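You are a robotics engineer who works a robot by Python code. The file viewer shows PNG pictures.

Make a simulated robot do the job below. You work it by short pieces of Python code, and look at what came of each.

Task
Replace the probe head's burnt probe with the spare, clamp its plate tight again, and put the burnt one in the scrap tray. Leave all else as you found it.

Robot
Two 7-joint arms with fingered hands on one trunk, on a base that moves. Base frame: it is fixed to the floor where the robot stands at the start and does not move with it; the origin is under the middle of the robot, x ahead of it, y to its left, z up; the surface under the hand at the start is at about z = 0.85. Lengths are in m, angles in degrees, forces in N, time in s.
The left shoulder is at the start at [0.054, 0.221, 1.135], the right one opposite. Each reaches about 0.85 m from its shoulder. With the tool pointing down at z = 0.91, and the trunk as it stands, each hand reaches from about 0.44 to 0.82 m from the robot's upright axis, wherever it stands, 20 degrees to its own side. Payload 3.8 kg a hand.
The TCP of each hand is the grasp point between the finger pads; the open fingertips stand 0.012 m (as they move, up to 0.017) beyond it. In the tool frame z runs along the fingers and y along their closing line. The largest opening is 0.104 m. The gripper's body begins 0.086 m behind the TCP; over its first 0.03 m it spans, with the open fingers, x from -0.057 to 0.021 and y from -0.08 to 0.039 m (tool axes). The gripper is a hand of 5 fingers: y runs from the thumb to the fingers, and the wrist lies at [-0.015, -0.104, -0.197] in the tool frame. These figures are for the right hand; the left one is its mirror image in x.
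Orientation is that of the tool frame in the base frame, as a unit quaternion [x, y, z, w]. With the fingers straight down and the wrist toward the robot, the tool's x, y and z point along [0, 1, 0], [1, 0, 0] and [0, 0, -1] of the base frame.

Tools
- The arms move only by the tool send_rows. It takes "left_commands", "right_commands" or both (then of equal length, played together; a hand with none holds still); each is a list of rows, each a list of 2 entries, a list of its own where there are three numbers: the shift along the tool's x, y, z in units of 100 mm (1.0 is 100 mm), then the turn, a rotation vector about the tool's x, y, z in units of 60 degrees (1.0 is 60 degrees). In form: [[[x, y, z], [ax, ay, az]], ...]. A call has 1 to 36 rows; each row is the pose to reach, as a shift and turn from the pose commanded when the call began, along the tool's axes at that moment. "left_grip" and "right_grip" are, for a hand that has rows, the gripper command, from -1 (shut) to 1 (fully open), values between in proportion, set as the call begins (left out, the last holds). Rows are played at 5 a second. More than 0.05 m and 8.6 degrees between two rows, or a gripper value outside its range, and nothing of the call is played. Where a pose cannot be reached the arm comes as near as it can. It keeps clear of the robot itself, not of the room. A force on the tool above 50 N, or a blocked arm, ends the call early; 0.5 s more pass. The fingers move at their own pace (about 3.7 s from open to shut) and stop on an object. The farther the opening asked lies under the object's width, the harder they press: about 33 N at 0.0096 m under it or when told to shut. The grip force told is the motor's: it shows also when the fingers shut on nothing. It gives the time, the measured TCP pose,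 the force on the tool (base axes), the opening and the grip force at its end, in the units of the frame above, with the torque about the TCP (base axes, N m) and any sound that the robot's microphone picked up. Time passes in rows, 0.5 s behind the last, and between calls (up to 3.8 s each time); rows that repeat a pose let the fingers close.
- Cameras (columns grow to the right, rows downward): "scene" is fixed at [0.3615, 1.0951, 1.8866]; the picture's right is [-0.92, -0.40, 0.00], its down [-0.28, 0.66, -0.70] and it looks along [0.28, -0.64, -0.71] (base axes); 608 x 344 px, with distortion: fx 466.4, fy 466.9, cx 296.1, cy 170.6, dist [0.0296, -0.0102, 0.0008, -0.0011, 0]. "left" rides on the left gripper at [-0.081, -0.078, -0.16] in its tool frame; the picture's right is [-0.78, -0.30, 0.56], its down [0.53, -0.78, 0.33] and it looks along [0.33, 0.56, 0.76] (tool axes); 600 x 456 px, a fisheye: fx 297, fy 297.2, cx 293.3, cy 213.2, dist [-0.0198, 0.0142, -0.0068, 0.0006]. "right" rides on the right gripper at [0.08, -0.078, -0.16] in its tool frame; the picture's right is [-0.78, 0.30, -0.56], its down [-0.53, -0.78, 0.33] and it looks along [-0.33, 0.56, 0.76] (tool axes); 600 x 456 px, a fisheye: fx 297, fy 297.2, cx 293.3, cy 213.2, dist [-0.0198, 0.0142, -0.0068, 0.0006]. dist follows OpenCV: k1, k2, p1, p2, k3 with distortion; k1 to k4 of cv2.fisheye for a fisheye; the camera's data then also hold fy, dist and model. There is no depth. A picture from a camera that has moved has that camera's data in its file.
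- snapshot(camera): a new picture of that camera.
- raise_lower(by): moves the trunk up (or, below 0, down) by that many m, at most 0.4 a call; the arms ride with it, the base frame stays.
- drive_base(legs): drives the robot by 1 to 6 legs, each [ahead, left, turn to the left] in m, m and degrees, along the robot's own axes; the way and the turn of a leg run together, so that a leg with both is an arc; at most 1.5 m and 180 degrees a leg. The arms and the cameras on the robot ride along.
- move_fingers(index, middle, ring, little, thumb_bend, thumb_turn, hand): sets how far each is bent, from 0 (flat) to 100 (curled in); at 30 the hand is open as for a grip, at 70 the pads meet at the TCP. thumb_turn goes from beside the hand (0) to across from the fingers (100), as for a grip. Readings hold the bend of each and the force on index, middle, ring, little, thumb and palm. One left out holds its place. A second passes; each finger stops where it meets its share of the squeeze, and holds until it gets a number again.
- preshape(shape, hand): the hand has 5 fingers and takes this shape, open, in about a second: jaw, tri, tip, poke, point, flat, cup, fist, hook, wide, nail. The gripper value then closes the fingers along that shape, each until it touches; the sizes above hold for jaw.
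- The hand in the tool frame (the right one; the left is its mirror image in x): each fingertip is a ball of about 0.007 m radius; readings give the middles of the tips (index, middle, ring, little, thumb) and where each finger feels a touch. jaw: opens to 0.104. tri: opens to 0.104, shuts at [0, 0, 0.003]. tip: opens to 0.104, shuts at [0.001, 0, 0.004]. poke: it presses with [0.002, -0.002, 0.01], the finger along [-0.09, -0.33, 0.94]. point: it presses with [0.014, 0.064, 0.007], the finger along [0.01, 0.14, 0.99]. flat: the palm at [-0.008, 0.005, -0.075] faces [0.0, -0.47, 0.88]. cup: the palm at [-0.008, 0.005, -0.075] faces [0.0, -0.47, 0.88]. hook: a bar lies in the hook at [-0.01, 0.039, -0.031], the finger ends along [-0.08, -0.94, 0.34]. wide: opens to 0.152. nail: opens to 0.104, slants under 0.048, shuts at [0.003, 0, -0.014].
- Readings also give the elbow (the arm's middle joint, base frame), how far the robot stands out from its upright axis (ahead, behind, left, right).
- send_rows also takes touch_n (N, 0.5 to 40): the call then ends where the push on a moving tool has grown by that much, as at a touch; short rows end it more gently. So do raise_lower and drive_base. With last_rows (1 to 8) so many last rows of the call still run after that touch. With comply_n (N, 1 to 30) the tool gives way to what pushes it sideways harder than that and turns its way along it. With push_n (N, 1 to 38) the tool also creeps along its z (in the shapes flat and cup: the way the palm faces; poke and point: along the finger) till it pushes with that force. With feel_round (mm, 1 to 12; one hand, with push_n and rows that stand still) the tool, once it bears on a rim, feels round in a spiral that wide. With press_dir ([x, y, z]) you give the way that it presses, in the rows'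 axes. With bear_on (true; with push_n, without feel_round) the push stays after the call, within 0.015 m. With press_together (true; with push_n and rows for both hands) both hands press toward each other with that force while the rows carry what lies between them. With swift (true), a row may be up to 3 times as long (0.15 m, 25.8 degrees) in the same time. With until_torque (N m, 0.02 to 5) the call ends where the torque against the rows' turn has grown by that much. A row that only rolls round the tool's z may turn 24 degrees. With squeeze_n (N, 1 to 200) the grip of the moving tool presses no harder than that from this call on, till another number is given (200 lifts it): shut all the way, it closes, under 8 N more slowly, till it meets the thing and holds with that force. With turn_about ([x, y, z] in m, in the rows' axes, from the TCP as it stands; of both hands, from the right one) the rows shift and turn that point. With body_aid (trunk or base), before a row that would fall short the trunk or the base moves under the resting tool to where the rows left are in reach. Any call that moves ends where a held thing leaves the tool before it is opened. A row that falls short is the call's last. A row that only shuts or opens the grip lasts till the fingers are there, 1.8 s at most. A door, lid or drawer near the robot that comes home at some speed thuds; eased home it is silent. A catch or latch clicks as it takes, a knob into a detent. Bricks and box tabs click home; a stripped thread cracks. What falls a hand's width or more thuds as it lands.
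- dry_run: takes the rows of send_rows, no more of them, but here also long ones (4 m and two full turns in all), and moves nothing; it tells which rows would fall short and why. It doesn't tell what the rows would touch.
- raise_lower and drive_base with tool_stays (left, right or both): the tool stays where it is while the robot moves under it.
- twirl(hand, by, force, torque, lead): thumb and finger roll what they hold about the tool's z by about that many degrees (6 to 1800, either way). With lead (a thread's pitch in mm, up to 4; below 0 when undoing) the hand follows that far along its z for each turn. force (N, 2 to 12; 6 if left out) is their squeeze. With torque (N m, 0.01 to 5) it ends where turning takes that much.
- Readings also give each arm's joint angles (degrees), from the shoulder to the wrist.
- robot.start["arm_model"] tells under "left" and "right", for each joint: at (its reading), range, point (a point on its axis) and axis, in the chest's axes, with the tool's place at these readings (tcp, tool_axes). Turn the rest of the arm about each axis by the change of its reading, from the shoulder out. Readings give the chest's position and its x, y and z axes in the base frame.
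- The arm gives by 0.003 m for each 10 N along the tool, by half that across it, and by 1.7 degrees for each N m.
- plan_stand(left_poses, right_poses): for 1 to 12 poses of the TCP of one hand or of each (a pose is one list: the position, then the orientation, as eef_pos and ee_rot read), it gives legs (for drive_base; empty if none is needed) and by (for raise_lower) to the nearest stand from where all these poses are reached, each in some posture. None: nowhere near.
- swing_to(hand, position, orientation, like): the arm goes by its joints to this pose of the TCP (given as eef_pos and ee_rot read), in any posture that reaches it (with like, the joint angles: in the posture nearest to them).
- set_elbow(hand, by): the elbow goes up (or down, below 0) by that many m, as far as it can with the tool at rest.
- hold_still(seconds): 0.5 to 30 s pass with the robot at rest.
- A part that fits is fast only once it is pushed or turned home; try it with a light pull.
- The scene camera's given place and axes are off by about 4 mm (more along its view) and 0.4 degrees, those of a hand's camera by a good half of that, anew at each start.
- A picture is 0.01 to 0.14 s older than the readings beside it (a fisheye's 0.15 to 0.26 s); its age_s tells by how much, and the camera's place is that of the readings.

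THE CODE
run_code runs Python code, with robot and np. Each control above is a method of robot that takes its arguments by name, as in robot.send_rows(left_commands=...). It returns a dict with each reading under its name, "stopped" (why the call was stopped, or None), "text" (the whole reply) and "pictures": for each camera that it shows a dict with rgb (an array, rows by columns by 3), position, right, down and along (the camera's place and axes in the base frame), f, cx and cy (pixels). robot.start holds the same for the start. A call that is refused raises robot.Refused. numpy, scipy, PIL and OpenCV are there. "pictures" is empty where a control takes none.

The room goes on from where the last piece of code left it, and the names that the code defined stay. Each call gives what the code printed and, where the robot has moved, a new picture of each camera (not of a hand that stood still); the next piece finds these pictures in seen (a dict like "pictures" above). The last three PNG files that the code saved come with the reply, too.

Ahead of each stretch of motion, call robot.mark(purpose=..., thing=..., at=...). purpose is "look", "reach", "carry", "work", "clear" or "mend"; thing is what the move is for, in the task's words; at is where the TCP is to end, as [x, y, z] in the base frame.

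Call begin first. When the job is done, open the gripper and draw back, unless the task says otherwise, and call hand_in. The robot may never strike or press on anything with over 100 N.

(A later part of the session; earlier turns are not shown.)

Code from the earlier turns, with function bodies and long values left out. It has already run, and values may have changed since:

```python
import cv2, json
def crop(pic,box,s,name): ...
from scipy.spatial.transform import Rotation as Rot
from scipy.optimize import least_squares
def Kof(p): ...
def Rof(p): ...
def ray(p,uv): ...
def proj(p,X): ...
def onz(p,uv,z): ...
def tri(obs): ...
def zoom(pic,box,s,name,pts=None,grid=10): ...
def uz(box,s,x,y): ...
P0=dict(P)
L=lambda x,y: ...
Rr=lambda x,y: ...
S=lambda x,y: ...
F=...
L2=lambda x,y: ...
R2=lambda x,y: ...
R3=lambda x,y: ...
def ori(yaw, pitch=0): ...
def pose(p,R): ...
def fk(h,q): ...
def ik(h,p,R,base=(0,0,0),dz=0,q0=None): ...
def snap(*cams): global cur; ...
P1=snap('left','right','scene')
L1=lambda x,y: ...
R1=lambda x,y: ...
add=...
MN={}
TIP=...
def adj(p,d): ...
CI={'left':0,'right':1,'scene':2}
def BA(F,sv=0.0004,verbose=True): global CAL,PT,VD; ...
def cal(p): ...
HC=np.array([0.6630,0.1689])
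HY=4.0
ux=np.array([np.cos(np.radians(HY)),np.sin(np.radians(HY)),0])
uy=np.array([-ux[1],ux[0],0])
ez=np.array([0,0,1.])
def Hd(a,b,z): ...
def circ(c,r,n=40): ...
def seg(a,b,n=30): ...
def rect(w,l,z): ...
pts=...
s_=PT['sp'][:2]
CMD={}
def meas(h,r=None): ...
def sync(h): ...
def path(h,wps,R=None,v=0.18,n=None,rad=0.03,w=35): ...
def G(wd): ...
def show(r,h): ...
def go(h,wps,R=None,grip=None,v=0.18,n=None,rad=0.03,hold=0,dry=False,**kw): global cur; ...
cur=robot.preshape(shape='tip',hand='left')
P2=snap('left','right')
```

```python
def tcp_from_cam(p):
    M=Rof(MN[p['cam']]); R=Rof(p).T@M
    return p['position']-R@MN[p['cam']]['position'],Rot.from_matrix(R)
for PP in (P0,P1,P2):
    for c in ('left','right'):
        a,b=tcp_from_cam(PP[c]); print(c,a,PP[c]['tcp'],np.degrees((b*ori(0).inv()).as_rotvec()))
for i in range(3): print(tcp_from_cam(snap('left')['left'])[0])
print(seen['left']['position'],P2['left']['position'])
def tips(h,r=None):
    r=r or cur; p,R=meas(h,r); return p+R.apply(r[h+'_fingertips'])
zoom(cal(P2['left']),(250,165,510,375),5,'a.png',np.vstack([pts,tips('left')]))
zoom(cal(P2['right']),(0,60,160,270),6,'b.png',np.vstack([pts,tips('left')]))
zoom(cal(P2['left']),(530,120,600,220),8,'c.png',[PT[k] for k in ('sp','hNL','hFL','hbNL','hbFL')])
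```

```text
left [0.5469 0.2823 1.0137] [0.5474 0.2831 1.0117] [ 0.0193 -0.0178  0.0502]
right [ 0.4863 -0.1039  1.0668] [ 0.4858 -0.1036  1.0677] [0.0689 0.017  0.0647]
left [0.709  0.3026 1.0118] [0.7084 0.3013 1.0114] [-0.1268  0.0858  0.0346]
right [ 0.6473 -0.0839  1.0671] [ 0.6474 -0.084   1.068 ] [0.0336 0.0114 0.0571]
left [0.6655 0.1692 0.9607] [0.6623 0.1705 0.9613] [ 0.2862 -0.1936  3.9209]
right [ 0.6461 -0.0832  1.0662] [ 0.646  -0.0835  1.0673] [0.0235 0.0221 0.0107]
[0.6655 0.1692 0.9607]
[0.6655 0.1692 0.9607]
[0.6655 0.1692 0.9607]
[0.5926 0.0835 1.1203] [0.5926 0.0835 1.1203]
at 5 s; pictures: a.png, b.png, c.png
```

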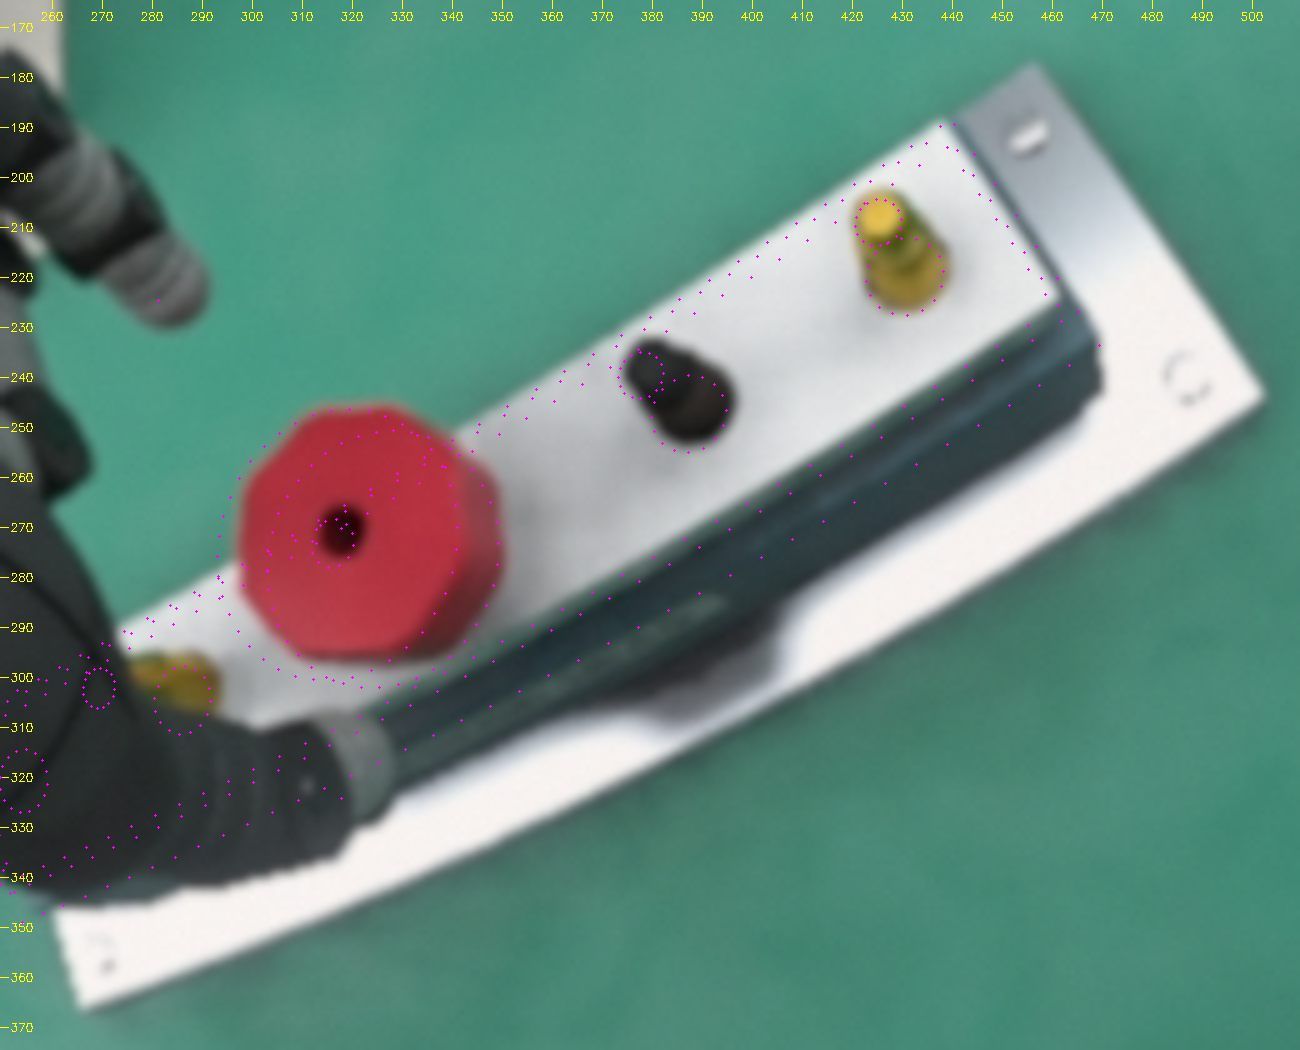

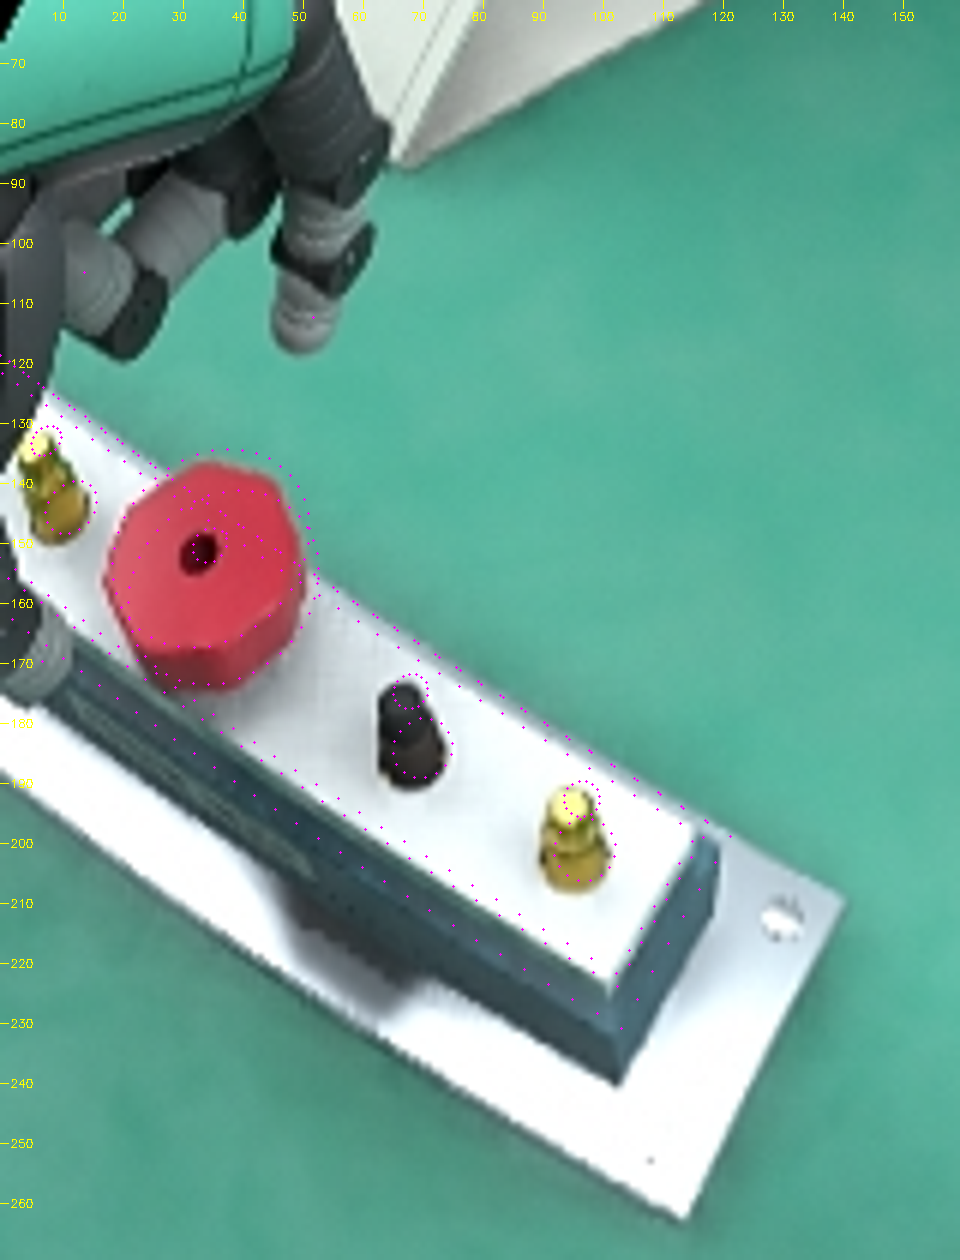

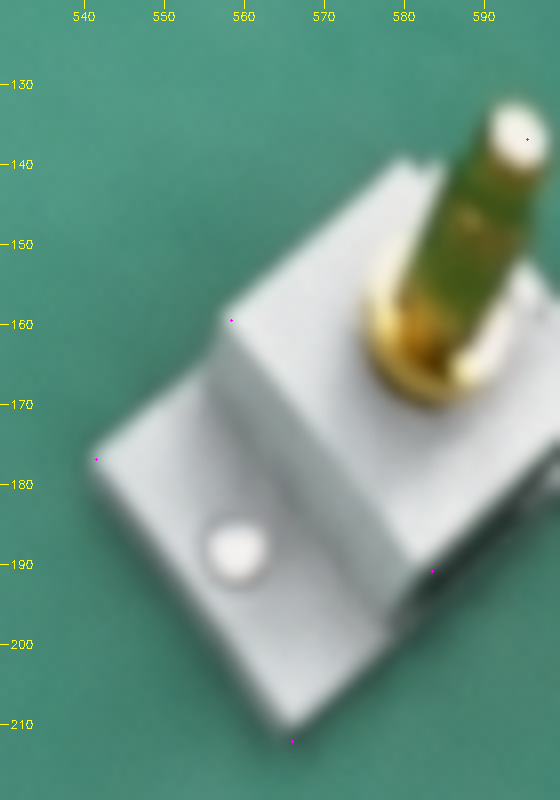

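```python
def fuse(p):
    if p.get('fused') or p['cam']=='scene': return
    a,b=tcp_from_cam(p); p['position']=p['position']+(p['tcp']-a)/2; p['fused']=True
for PP in (P0,P1,P2):
    for c in ('left','right'): fuse(PP[c])
def addobs(p,box,s,d):
    fuse(p)
    for k,q in d.items(): F.setdefault(k,[]).append((p,np.array(uz(box,s,*q))))
addobs(P2['left'],(250,165),5,{'nut':(343,531),'p3':(649,366),'p4':(879,215),'plNR':(1059,294),'plFR':(942,118),'bFR':(1035,60),'bNR':(1268,396),'bNL':(80,1010),'sNR':(1188,380)})
addobs(P2['left'],(530,120),8,{'sp':(519,134),'hFL':(221,314),'hNL':(420,567),'hbFL':(88,455),'hbNL':(290,733)})
BA(F,sv=0.0007)
def true_tcp(p):
    a,b=tcp_from_cam(adj(p,VD[id(p)])); return a,b
a,b=true_tcp(P2['left']); print('tcp',a,np.degrees((b*ori(4).inv()).as_rotvec()))
```

```text
rms 0.6972985912002739
[[ 0.0021  0.0008 -0.001   0.0061 -0.0054  0.0006]
 [-0.0003 -0.0036  0.0019  0.0015  0.0018 -0.0039]
 [ 0.0015  0.0012  0.0003  0.0001  0.0013 -0.0033]]
[[ 0.0003  0.0001  0.0009  0.0001  0.      0.0004]
 [ 0.0003  0.0002  0.0003  0.0001 -0.0003  0.    ]
 [-0.0003  0.0001 -0.0002 -0.0001  0.0003 -0.0013]
 [ 0.      0.0001 -0.0001  0.0002  0.0003 -0.0003]
 [-0.0005 -0.0001 -0.0004  0.0004 -0.0003  0.0008]]
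nut [0.663  0.1684 0.9348] [0.0008 0.0006 0.0013]
p1 [0.6569 0.2571 0.9298] [0.0009 0.0008 0.0014]
p2 [0.6594 0.2185 0.9299] [0.0009 0.0007 0.0013]
p3 [0.6666 0.1183 0.9293] [0.0009 0.0006 0.0013]
p4 [0.669  0.08   0.9304] [0.0009 0.0006 0.0014]
plNL [0.6384 0.2731 0.9066] [0.0009 0.0008 0.0014]
plFL [0.6728 0.2759 0.9061] [0.001  0.0009 0.0016]
plNR [0.6535 0.0611 0.907 ] [0.0009 0.0006 0.0015]
plFR [0.6873 0.0635 0.907 ] [0.0009 0.0006 0.0015]
bNL [0.6147 0.3004 0.8541] [0.0009 0.001  0.0016]
bNR [0.6336 0.0309 0.8551] [0.0009 0.0006 0.0017]
bFR [0.7111 0.0369 0.8555] [0.0011 0.0007 0.0017]
bFL [0.692  0.3049 0.8565] [0.0011 0.001  0.0017]
sNL [0.6264 0.2914 0.8549] [0.001  0.001  0.0017]
sNR [0.6432 0.0426 0.8565] [0.0009 0.0006 0.0017]
blkNRtop [0.6488 0.0583 0.8932] [0.0011 0.0007 0.0017]
blkNLtop [0.6325 0.2751 0.8931] [0.0013 0.0011 0.0021]
blkNLbot [0.6338 0.2762 0.8564] [0.0013 0.0011 0.0023]
blkNRbot [0.6496 0.057  0.8563] [0.0011 0.0007 0.0019]
sp [ 0.6499 -0.0739  0.9155] [0.001  0.0008 0.0016]
hNL [ 0.6306 -0.0576  0.8715] [0.0009 0.0008 0.0018]
hNR [ 0.6333 -0.0938  0.8711] [0.001  0.0009 0.002 ]
hFL [ 0.6664 -0.0542  0.8724] [0.001  0.0008 0.0018]
hbNL [ 0.6274 -0.04    0.8521] [0.0009 0.0007 0.0018]
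hbNR [ 0.6325 -0.1111  0.853 ] [0.0011 0.001  0.0021]
hbFL [ 0.6678 -0.0375  0.8528] [0.001  0.0007 0.0018]
tFL [ 0.9306 -0.1954  0.8776] [0.0025 0.0017 0.0024]
tFR [ 0.9528 -0.3194  0.8782] [0.003  0.0024 0.0027]
tNL [ 0.8342 -0.21    0.8791] [0.0023 0.0017 0.0025]
tcp [0.6638 0.1699 0.9615] [ 0.2584 -0.172  -0.039 ]
at 5 s; pictures: none, as the robot has not moved
```

```python
HC=np.array([0.6630,0.1684])
CMD['left']=(a,b)
go('left',[Hd(0.0007,0,.9315)],ori(4),grip=G(0.05),n=4,hold=1)
robot.mark(purpose='work',thing="the plate's clamp nut",at=[0.663,0.168,0.934])
cur=robot.twirl(hand='left',by=-360,force=10,lead=-1.25); show(cur,'left')
P3=snap('left','right')
pts=np.vstack([circ(Hd(0,0,.9348),.0192),circ(Hd(0,0,.9208),.0192),circ(Hd(0,0,.9348),.0035,12),rect(.017,.1063,.9067)]+[circ(Hd(0,b,z),r,16) for b in (-.089,-.05,.05,.089) for z,r in ((.93,.0033),(.9067,.006))])
fuse(P3['left']);fuse(P3['right'])
zoom(cal(P3['left']),(250,165,510,375),5,'a.png',np.vstack([pts,tips('left')]))
zoom(cal(P3['right']),(0,60,160,270),6,'b.png',np.vstack([pts,tips('left')]))
```

```text
t 6.2 stopped None
  left eef_pos [0.6625, 0.1693, 0.932]
  left ee_rot [0.682, 0.731, -0.003, 0.001]
  left contact_force [-0.2, 0.3, 0.0]
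  left ft_torque [-0.02, 0.0, -0.02]
  left width 0.0492
  left grip_force 0.1
  left finger forces [0.1, 0.0, 0.0, 0.0, 0.0, 0.1]
  left fingertips [[-0.0001, 0.0314, 0.0039], [0.0094, -0.0043, -0.0469], [0.025, -0.0068, -0.0553], [0.0372, -0.0081, -0.0617], [-0.0001, -0.0334, 0.0026]]
  left joint angles [48.7, 38.0, -35.8, 123.3, 31.0, -101.3, 50.2]
  > left joints allow a turn about the tool's z of: [220.0, -110.0]
  cmd [0.6637 0.1684 0.9315] err [-0.0012  0.0009  0.0005] [-0.3297  0.1507 -0.0278]
t 37.9 stopped None
  left eef_pos [0.6623, 0.1671, 0.934]
  left ee_rot [0.68, 0.733, -0.001, 0.005]
  left contact_force [0.0, 0.4, 0.4]
  left ft_torque [-0.01, 0.0, -0.02]
  left width 0.0442
  left grip_force 0.0
  left finger forces [0.1, 0.1, 0.1, 0.0, 0.1, 0.0]
  left fingertips [[0.0007, 0.03, 0.0052], [0.0076, -0.0038, -0.0482], [0.0249, -0.0058, -0.0558], [0.0373, -0.0079, -0.0632], [0.0007, -0.0313, 0.0023]]
  left joint angles [106.7, 56.1, -98.9, 123.6, 56.0, -74.8, 77.9]
  > fingers rolled: -360.0
  > strokes: 4
at 38 s; pictures: scene, left, a.png, b.png
```

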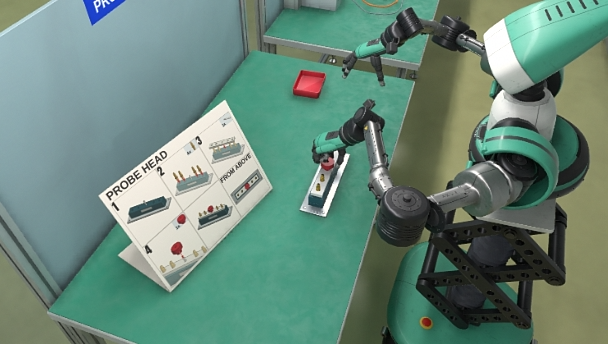

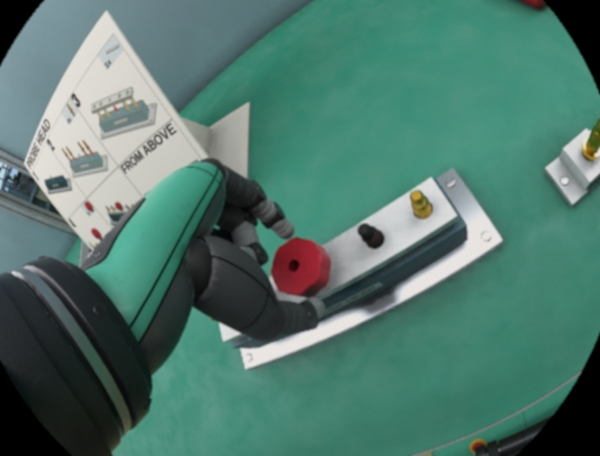

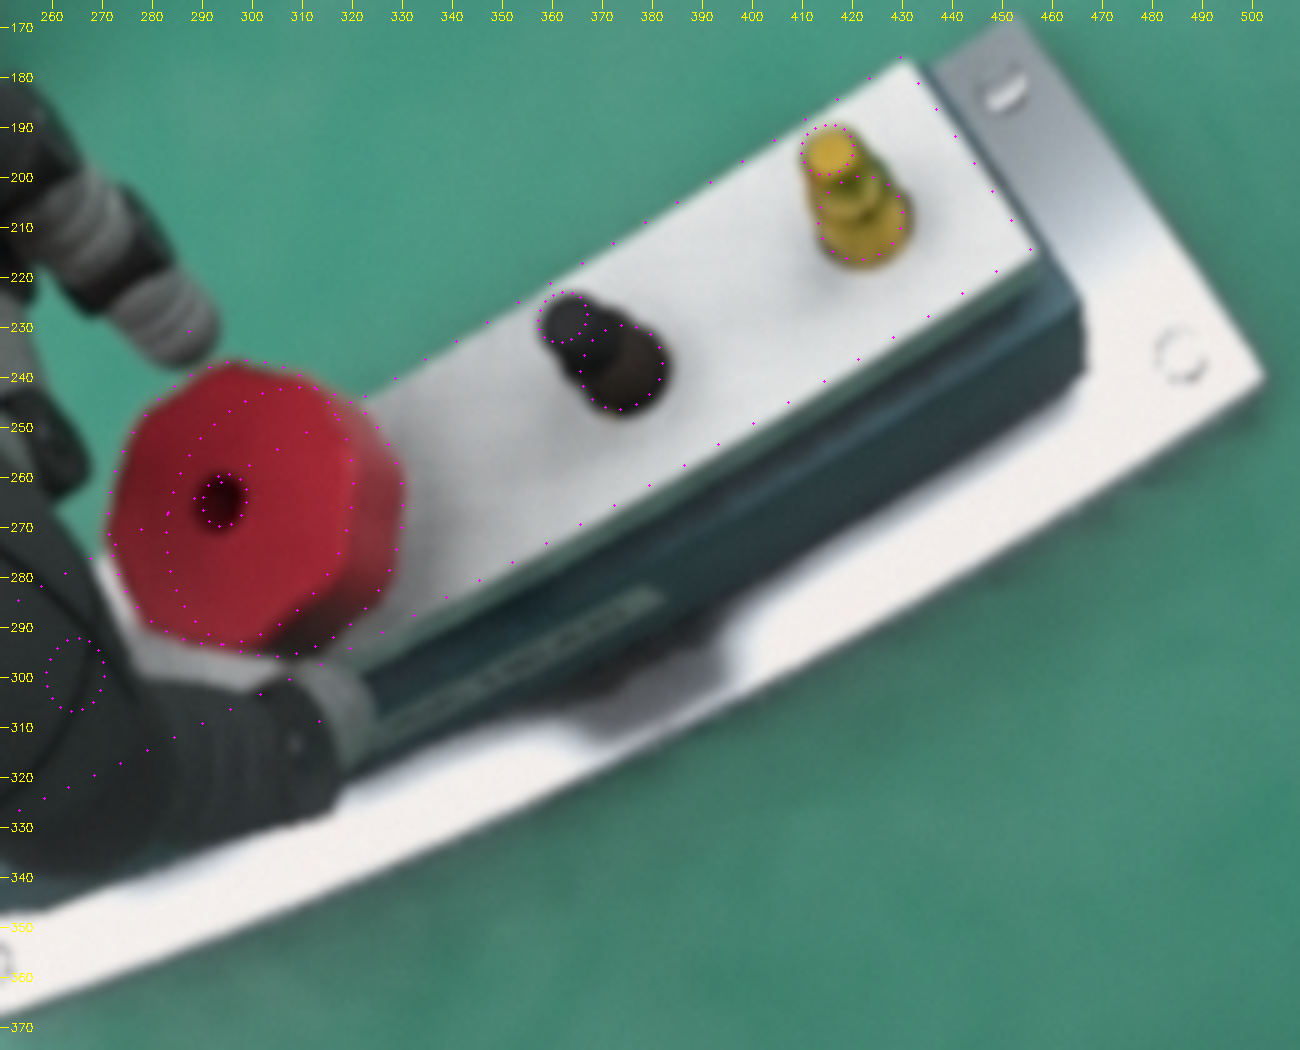

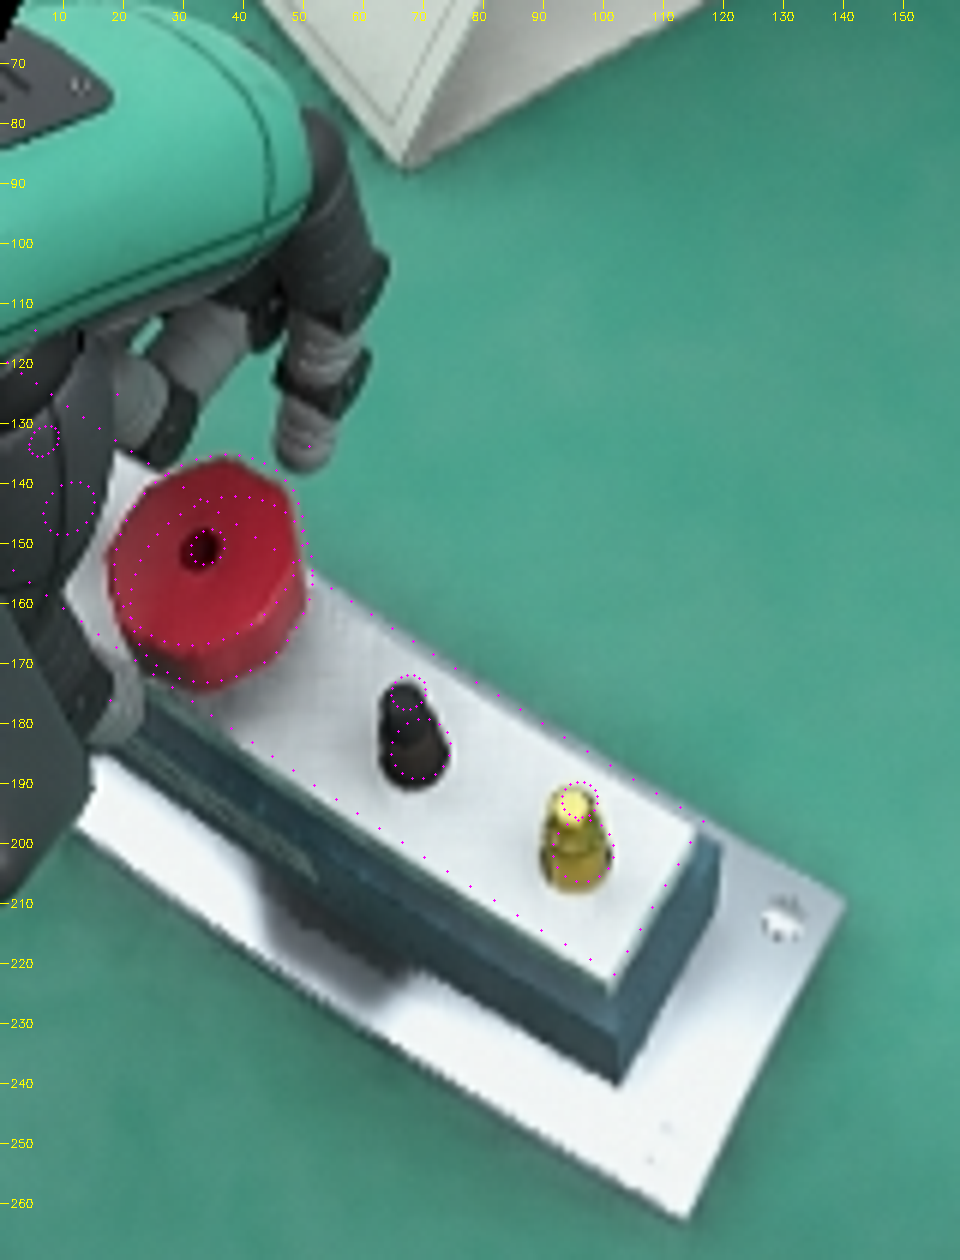

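```python
def blob(p,uv,rad,ch=0,dark=True):
    u,v=uv
    for _ in range(3):
        yy,xx=np.mgrid[:456,:600]; m=np.hypot(xx-u,yy-v)<rad; I=p['rgb'][...,ch].astype(float); I=I if dark else -I
        lo,hi=np.percentile(I[m],5),np.percentile(I[m],70); w=np.clip((lo+(hi-lo)*.75-I)/((hi-lo)*.5),0,1)*m
        u,v=(w*xx).sum()/w.sum(),(w*yy).sum()/w.sum()
    return np.array([u,v])
def height_on_axis(p,uv,xy):
    s=least_squares(lambda z:proj(p,np.r_[xy,z])[0]-uv,[.93]); return s.x[0],s.fun
def pnp(p,obs,sv=0.001):
    fuse(p)
    f=lambda d:np.r_[((proj(adj(p,CAL[CI[p['cam']]]+d),[PT[k] for k in obs])-list(obs.values()))/.35).ravel(),d/np.array([sv]*3+[.001]*3)]
    s=least_squares(f,np.zeros(6),x_scale=.001); VD[id(p)]=s.x; print('pnp',s.x,np.round(s.fun[:-6]*.35,1))
    a,b=true_tcp(p); print('tcp',a,np.degrees((b*ori(0).inv()).as_rotvec())); return a,b
def Z(box,s,d): return {k:np.array(uz(box,s,*q)) for k,q in d.items()}
for PP in (P2,P3):
    uv=blob(PP['right'],(33,152),7); print(uv,blob(PP['right'],(67,182),13),height_on_axis(cal(P2['right']),uv,HC))
pnp(P3['left'],Z((250,165),5,{'p3':(567,320),'p4':(831,152),'plNR':(1040,257),'plFR':(905,57),'bNR':(1268,377)}))
print(height_on_axis(cal(P3['left']),blob(P3['left'],(293,265),10),HC),height_on_axis(cal(P2['left']),blob(P2['left'],(318,271),9),HC))
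print('stud',height_on_axis(cal(P1['left']),np.array(uz((370,150),5,677,482)),HC))
```

```text
[ 32.7008 151.8147] [ 67.5659 182.7696] (np.float64(0.9338565941905155), array([ 1.8531, -0.575 ]))
[ 32.9607 151.1234] [ 67.8495 182.8085] (np.float64(0.934998786155565), array([ 1.4211, -0.4394]))
pnp [ 0.0002 -0.0004  0.002   0.      0.0002  0.0003] [ 0.3  0.3 -0.1  0.3 -0.4 -1.   0.2  0.2 -0.1  0.2]
tcp [0.6645 0.168  0.9333] [-0.6791 -0.305   4.3317]
(np.float64(0.9360603790217608), array([-0.1167,  0.3223])) (np.float64(0.9343045233119703), array([-0.1048,  0.3065]))
stud (np.float64(0.9254779735824353), array([0.1807, 0.075 ]))
at 38 s; pictures: none, as the robot has not moved
```

```python
robot.mark(purpose='work',thing="the plate's clamp nut",at=[0.663,0.168,0.942])
cur=robot.twirl(hand='left',by=-1800,force=8,lead=-1.5); show(cur,'left')
P4=snap('left','right')
fuse(P4['left']);fuse(P4['right'])
zoom(cal(P4['left']),(250,165,510,375),5,'a.png',np.vstack([pts,tips('left')]))
zoom(cal(P4['right']),(0,60,160,270),6,'b.png',np.vstack([pts,tips('left')]))
```

```text
t 107.7 stopped None
  left eef_pos [0.6604, 0.1689, 0.9385]
  left ee_rot [-0.038, 0.999, 0.0, 0.008]
  left contact_force [0.1, 0.1, -0.3]
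  left ft_torque [-0.01, 0.04, 0.02]
  left width 0.0427
  left grip_force 0.1
  left finger forces [0.1, 0.1, 0.0, 0.0, 0.0, 0.0]
  left fingertips [[0.0004, 0.0291, 0.0046], [0.0091, -0.0044, -0.0479], [0.025, -0.0071, -0.0568], [0.0374, -0.0074, -0.0651], [0.0004, -0.0284, 0.0027]]
  left joint angles [110.2, 26.2, -103.8, 93.0, 85.4, -115.0, 157.3]
  > fingers rolled: -990.0
  > strokes: 7
at 108 s; pictures: scene, left, a.png, b.png
```

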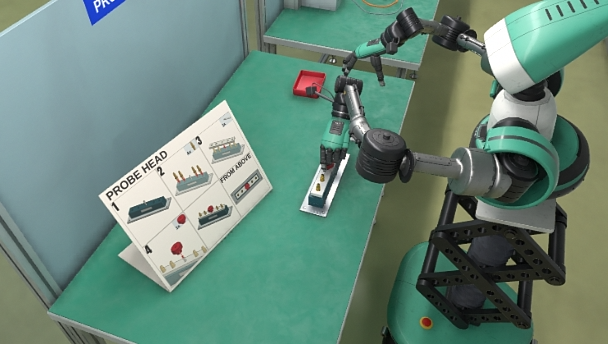

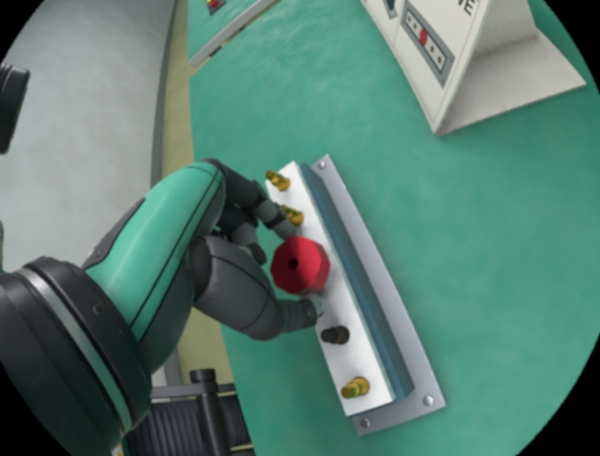

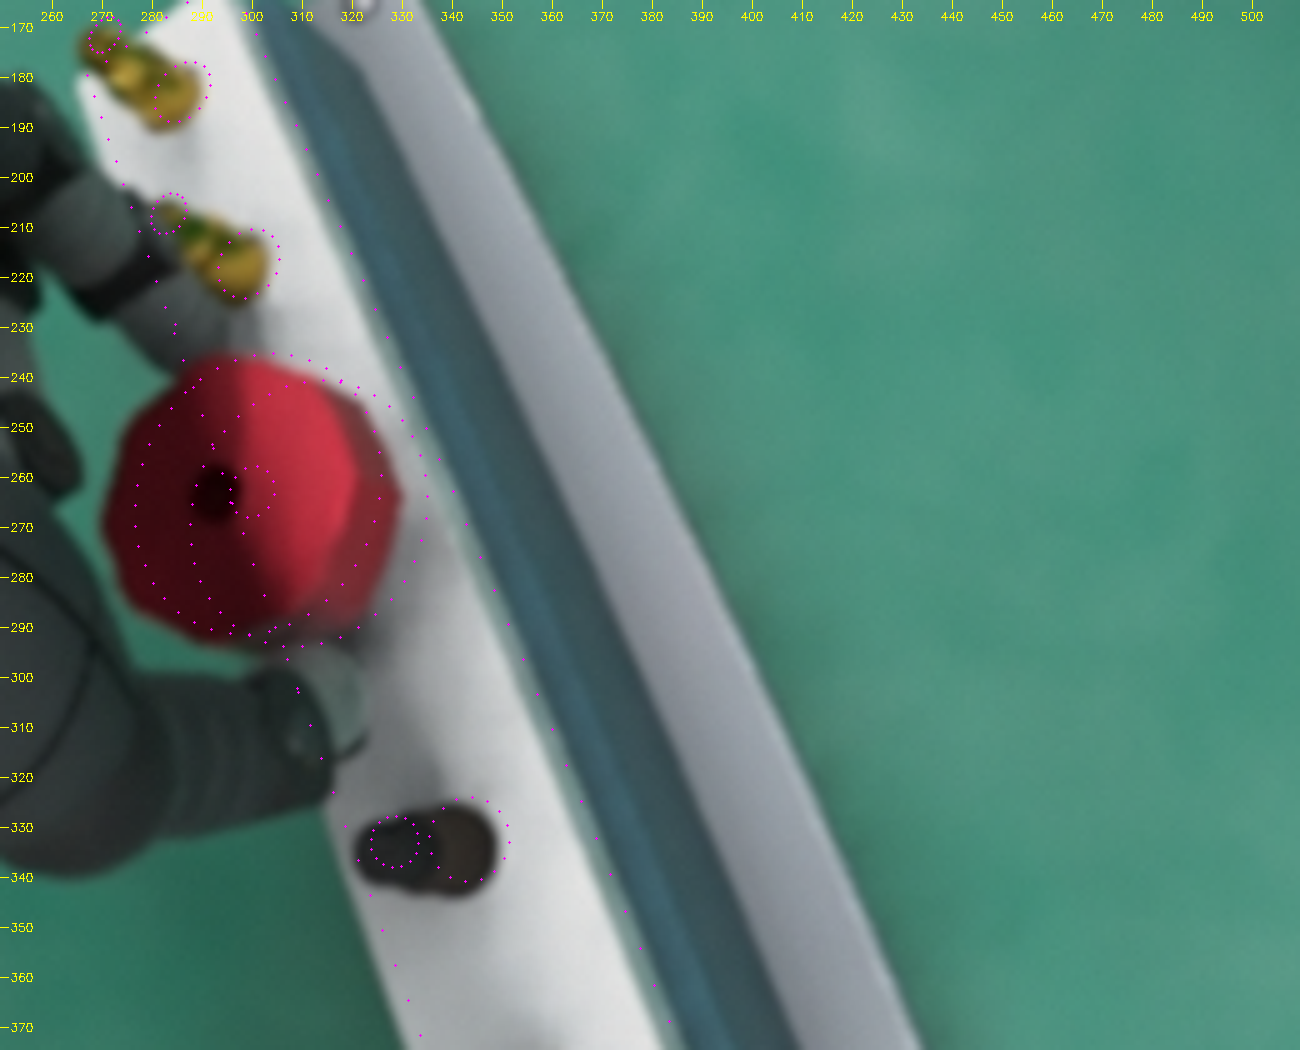

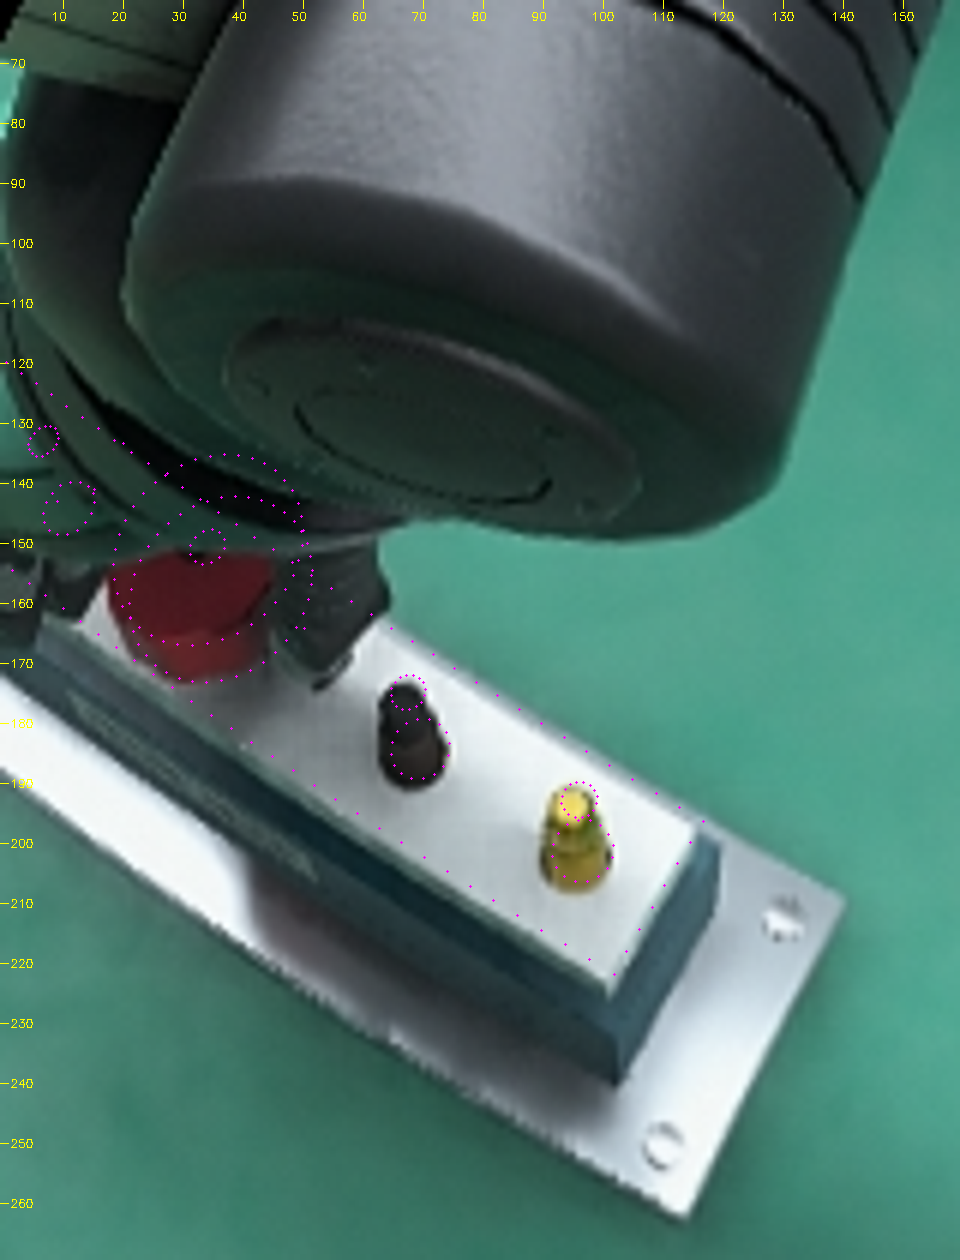

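```python
print(cur['text'])
zoom(P4['left'],(255,145,455,445),4,'a.png')
```

```text
clock: 107.7
left_eef_pos: [0.6604, 0.1689, 0.9385]
left_ee_rot: [-0.038, 0.999, 0.0, 0.008]
left_contact_force: [0.1, 0.1, -0.3]
left_mean force: [0.23, 0.37, -0.16]
left_ft_torque: [-0.01, 0.04, 0.02]
left_width: 0.0427
left_grip_force: 0.1
left_shape: tip
left_bend: [53.0, 94.0, 96.0, 99.0, 53.0, 100.0]
left_finger forces: [0.1, 0.1, 0.0, 0.0, 0.0, 0.0]
left_fingertips: [[0.0004, 0.0291, 0.0046], [0.0091, -0.0044, -0.0479], [0.025, -0.0071, -0.0568], [0.0374, -0.0074, -0.0651], [0.0004, -0.0284, 0.0027]]
left_joint angles: [110.2, 26.2, -103.8, 93.0, 85.4, -115.0, 157.3]
left_elbow: [0.4835, 0.344, 1.1843]
right_eef_pos: [0.6463, -0.0838, 1.067]
right_ee_rot: [0.707, 0.707, 0.001, 0.0]
right_contact_force: [-0.6, 0.5, 0.3]
right_mean force: [0.27, 0.17, -0.12]
right_ft_torque: [-0.06, -0.01, 0.0]
right_width: 0.1037
right_grip_force: 0.0
right_shape: jaw
right_bend: [30.0, 30.0, 30.0, 30.0, 30.0, 97.0]
right_finger forces: [0.1, 0.0, 0.0, 0.1, 0.0, 0.0]
right_fingertips: [[0.0056, 0.0578, 0.0026], [-0.0106, 0.0587, 0.0037], [-0.0281, 0.059, 0.0003], [-0.0433, 0.0575, -0.019], [0.0003, -0.0588, 0.0023]]
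right_joint angles: [89.7, 41.6, -57.0, 119.1, -119.8, 104.0, -116.2]
right_elbow: [0.4478, -0.3721, 1.1143]
trunk travel left (down, up): [-0.215, 0.241]
robot x, y, heading: [0.1621, 0.017, -0.2]
stands out: [0.562, 0.331, 0.395, 0.469]
chest position: [0.175, 0.0201, 1.1418]
chest axes: [[0.9881, 0.0, -0.1539], [0.0, 1.0, 0.0], [0.1539, 0.0, 0.9881]]
fingers rolled: -990.0
strokes: 7
at 108 s; pictures: a.png
```

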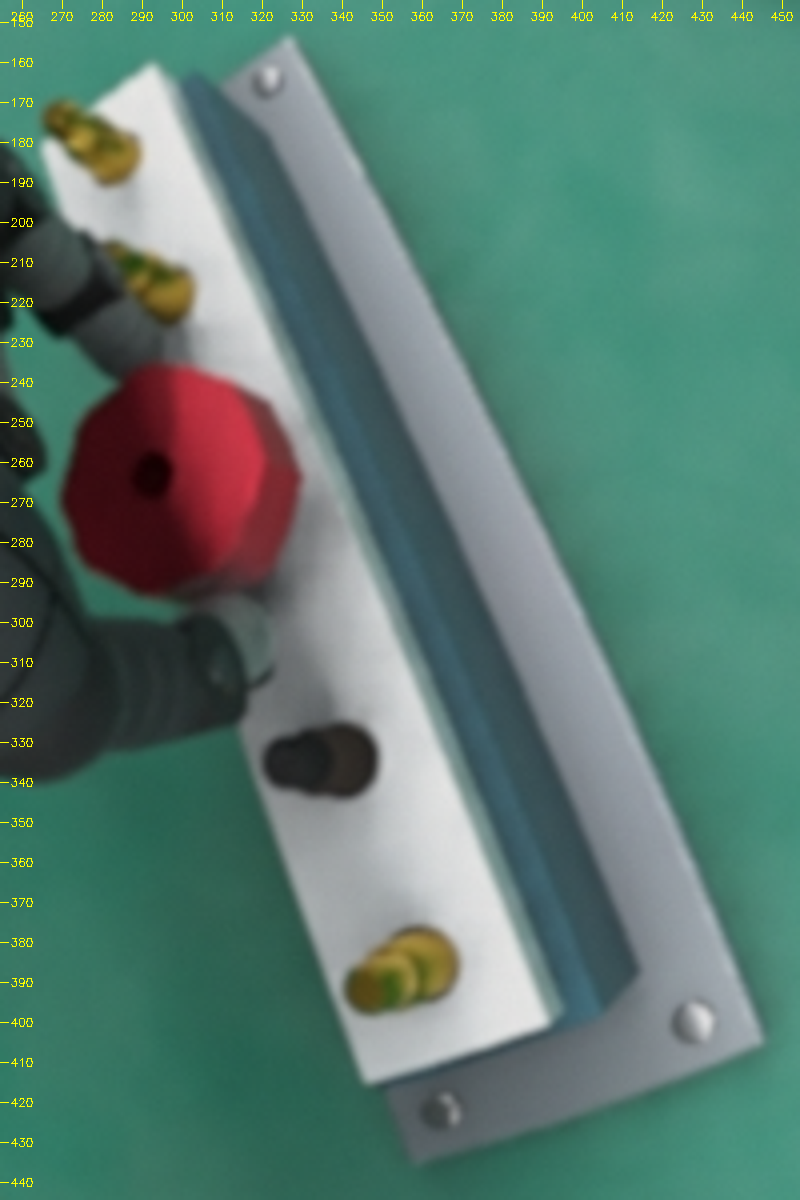

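```python
addobs(P3['left'],(250,165),5,{'p3':(567,320),'p4':(831,152),'plNR':(1038,254),'plFR':(905,57),'bNR':(1268,377),'sNR':(1181,355)})
addobs(P4['left'],(255,145),4,{'p1':(61,117),'p3':(284,761),'p4':(365,988),'plNR':(364,1085),'plFR':(552,1024),'plFL':(153,63),'bFL':(290,36),'bFR':(766,1043),'bNR':(414,1165),'sNR':(441,1110)})
BA(F,sv=0.0007)
a,b=true_tcp(P4['left']); print('tcp',a,np.degrees((b*ori(94).inv()).as_rotvec()))
print(height_on_axis(cal(P4['left']),np.array(uz((255,145),4,153,474)),PT['nut'][:2]))
```

```text
rms 0.7141440623175115
[[ 0.0025  0.0014 -0.0015  0.0029 -0.0045  0.0016]
 [-0.0007 -0.0037  0.0013  0.0016 -0.0001 -0.0039]
 [ 0.0027  0.0007  0.0012 -0.0004  0.0015 -0.0038]]
[[ 0.0005  0.0001  0.0008  0.0001 -0.0001  0.0005]
 [ 0.0003  0.0001  0.0004  0.0001 -0.0004 -0.0001]
 [-0.      0.0002 -0.0008 -0.      0.0002 -0.0012]
 [ 0.0001  0.0003 -0.0004  0.0003  0.0002 -0.0002]
 [-0.0007  0.     -0.0011  0.0004 -0.0006  0.0009]
 [ 0.0005 -0.0003  0.0002 -0.0004  0.     -0.0002]
 [-0.0003 -0.0002  0.0008 -0.      0.0003  0.0001]]
nut [0.6624 0.1678 0.9359] [0.0005 0.0005 0.001 ]
p1 [0.6565 0.2562 0.9303] [0.0005 0.0006 0.001 ]
p2 [0.6588 0.2177 0.931 ] [0.0005 0.0005 0.001 ]
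p3 [0.6657 0.1178 0.9309] [0.0005 0.0004 0.0009]
p4 [0.6683 0.0796 0.9316] [0.0005 0.0004 0.0009]
plNL [0.6379 0.2721 0.9076] [0.0006 0.0006 0.0011]
plFL [0.6717 0.2746 0.9085] [0.0006 0.0006 0.0011]
plNR [0.6526 0.0608 0.9086] [0.0005 0.0005 0.001 ]
plFR [0.6868 0.0631 0.9082] [0.0006 0.0005 0.001 ]
bNL [0.6145 0.2993 0.8552] [0.0006 0.0007 0.0012]
bNR [0.633  0.0305 0.8567] [0.0006 0.0005 0.0011]
bFR [0.7107 0.0363 0.8565] [0.0006 0.0005 0.0012]
bFL [0.6918 0.304  0.8576] [0.0006 0.0007 0.0012]
sNL [0.6262 0.2904 0.856 ] [0.0007 0.0007 0.0014]
sNR [0.6429 0.0421 0.8578] [0.0006 0.0005 0.0011]
blkNRtop [0.6482 0.0579 0.8946] [0.0009 0.0006 0.0014]
blkNLtop [0.6322 0.2742 0.894 ] [0.0011 0.0009 0.0019]
blkNLbot [0.6336 0.2753 0.8574] [0.0011 0.0009 0.0021]
blkNRbot [0.6491 0.0565 0.8577] [0.0009 0.0006 0.0015]
sp [ 0.6491 -0.0739  0.917 ] [0.0007 0.0007 0.0012]
hNL [ 0.63   -0.0577  0.8729] [0.0007 0.0007 0.0013]
hNR [ 0.6326 -0.0937  0.8727] [0.0008 0.0008 0.0015]
hFL [ 0.6657 -0.0543  0.874 ] [0.0007 0.0007 0.0013]
hbNL [ 0.6269 -0.0401  0.8536] [0.0007 0.0007 0.0014]
hbNR [ 0.6319 -0.1111  0.8545] [0.0009 0.0009 0.0016]
hbFL [ 0.6671 -0.0377  0.8545] [0.0007 0.0007 0.0014]
tFL [ 0.9295 -0.1954  0.8793] [0.0023 0.0016 0.0021]
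tFR [ 0.9516 -0.3192  0.8802] [0.0028 0.0023 0.0024]
tNL [ 0.8332 -0.21    0.8809] [0.0021 0.0016 0.0021]
tcp [0.6618 0.168  0.9378] [ 0.0377 -1.0104  0.3494]
(np.float64(0.9414667707824679), array([ 0.1072, -0.2817]))
at 108 s; pictures: none, as the robot has not moved
```

```python
HC=PT['nut'][:2].copy()
robot.mark(purpose='work',thing="the plate's clamp nut",at=[0.662,0.168,0.943])
cur=robot.twirl(hand='left',by=-900,force=8,lead=-1.5); show(cur,'left')
P5=snap('left','right')
fuse(P5['left']);fuse(P5['right'])
ZP=.9082; ZT=.931
pts=np.vstack([circ(Hd(0,0,.9359),.0192),circ(Hd(0,0,.9359),.0035,12),rect(.017,.106,ZP)]+[circ(Hd(0,b,z),r,16) for b in (-.0885,-.05,.05,.0885) for z,r in ((ZT,.0033),(ZP,.006))])
zoom(cal(P5['left']),(250,165,510,375),5,'a.png',np.vstack([pts,tips('left')]))
zoom(cal(P5['right']),(0,60,160,270),6,'b.png',np.vstack([pts,tips('left')]))
```

```text
t 148.1 stopped it has come off its thread and is still held
  left eef_pos [0.6614, 0.168, 0.9457]
  left ee_rot [-0.043, 0.999, 0.004, 0.008]
  left contact_force [-0.1, 0.2, 0.5]
  left ft_torque [-0.03, 0.03, -0.02]
  left width 0.0347
  left grip_force 8.0
  left finger forces [6.9, 0.0, 0.1, 0.0, 6.9, 0.0]
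  left fingertips [[-0.0002, 0.0227, 0.0041], [0.0079, -0.0027, -0.0596], [0.0248, -0.0044, -0.0648], [0.0374, -0.0055, -0.0712], [0.0012, -0.0262, 0.0033]]
  left joint angles [116.3, 24.3, -110.1, 92.5, 91.0, -111.7, 157.6]
  > left_touch: [[0.0018, 0.0194, 0.0042], -, -, -, [0.0004, -0.0205, 0.0032]]
  > fingers rolled: -540.0
  > strokes: 4
  > stopped: it has come off its thread and is still held
at 148 s; pictures: scene, left, a.png, b.png
```

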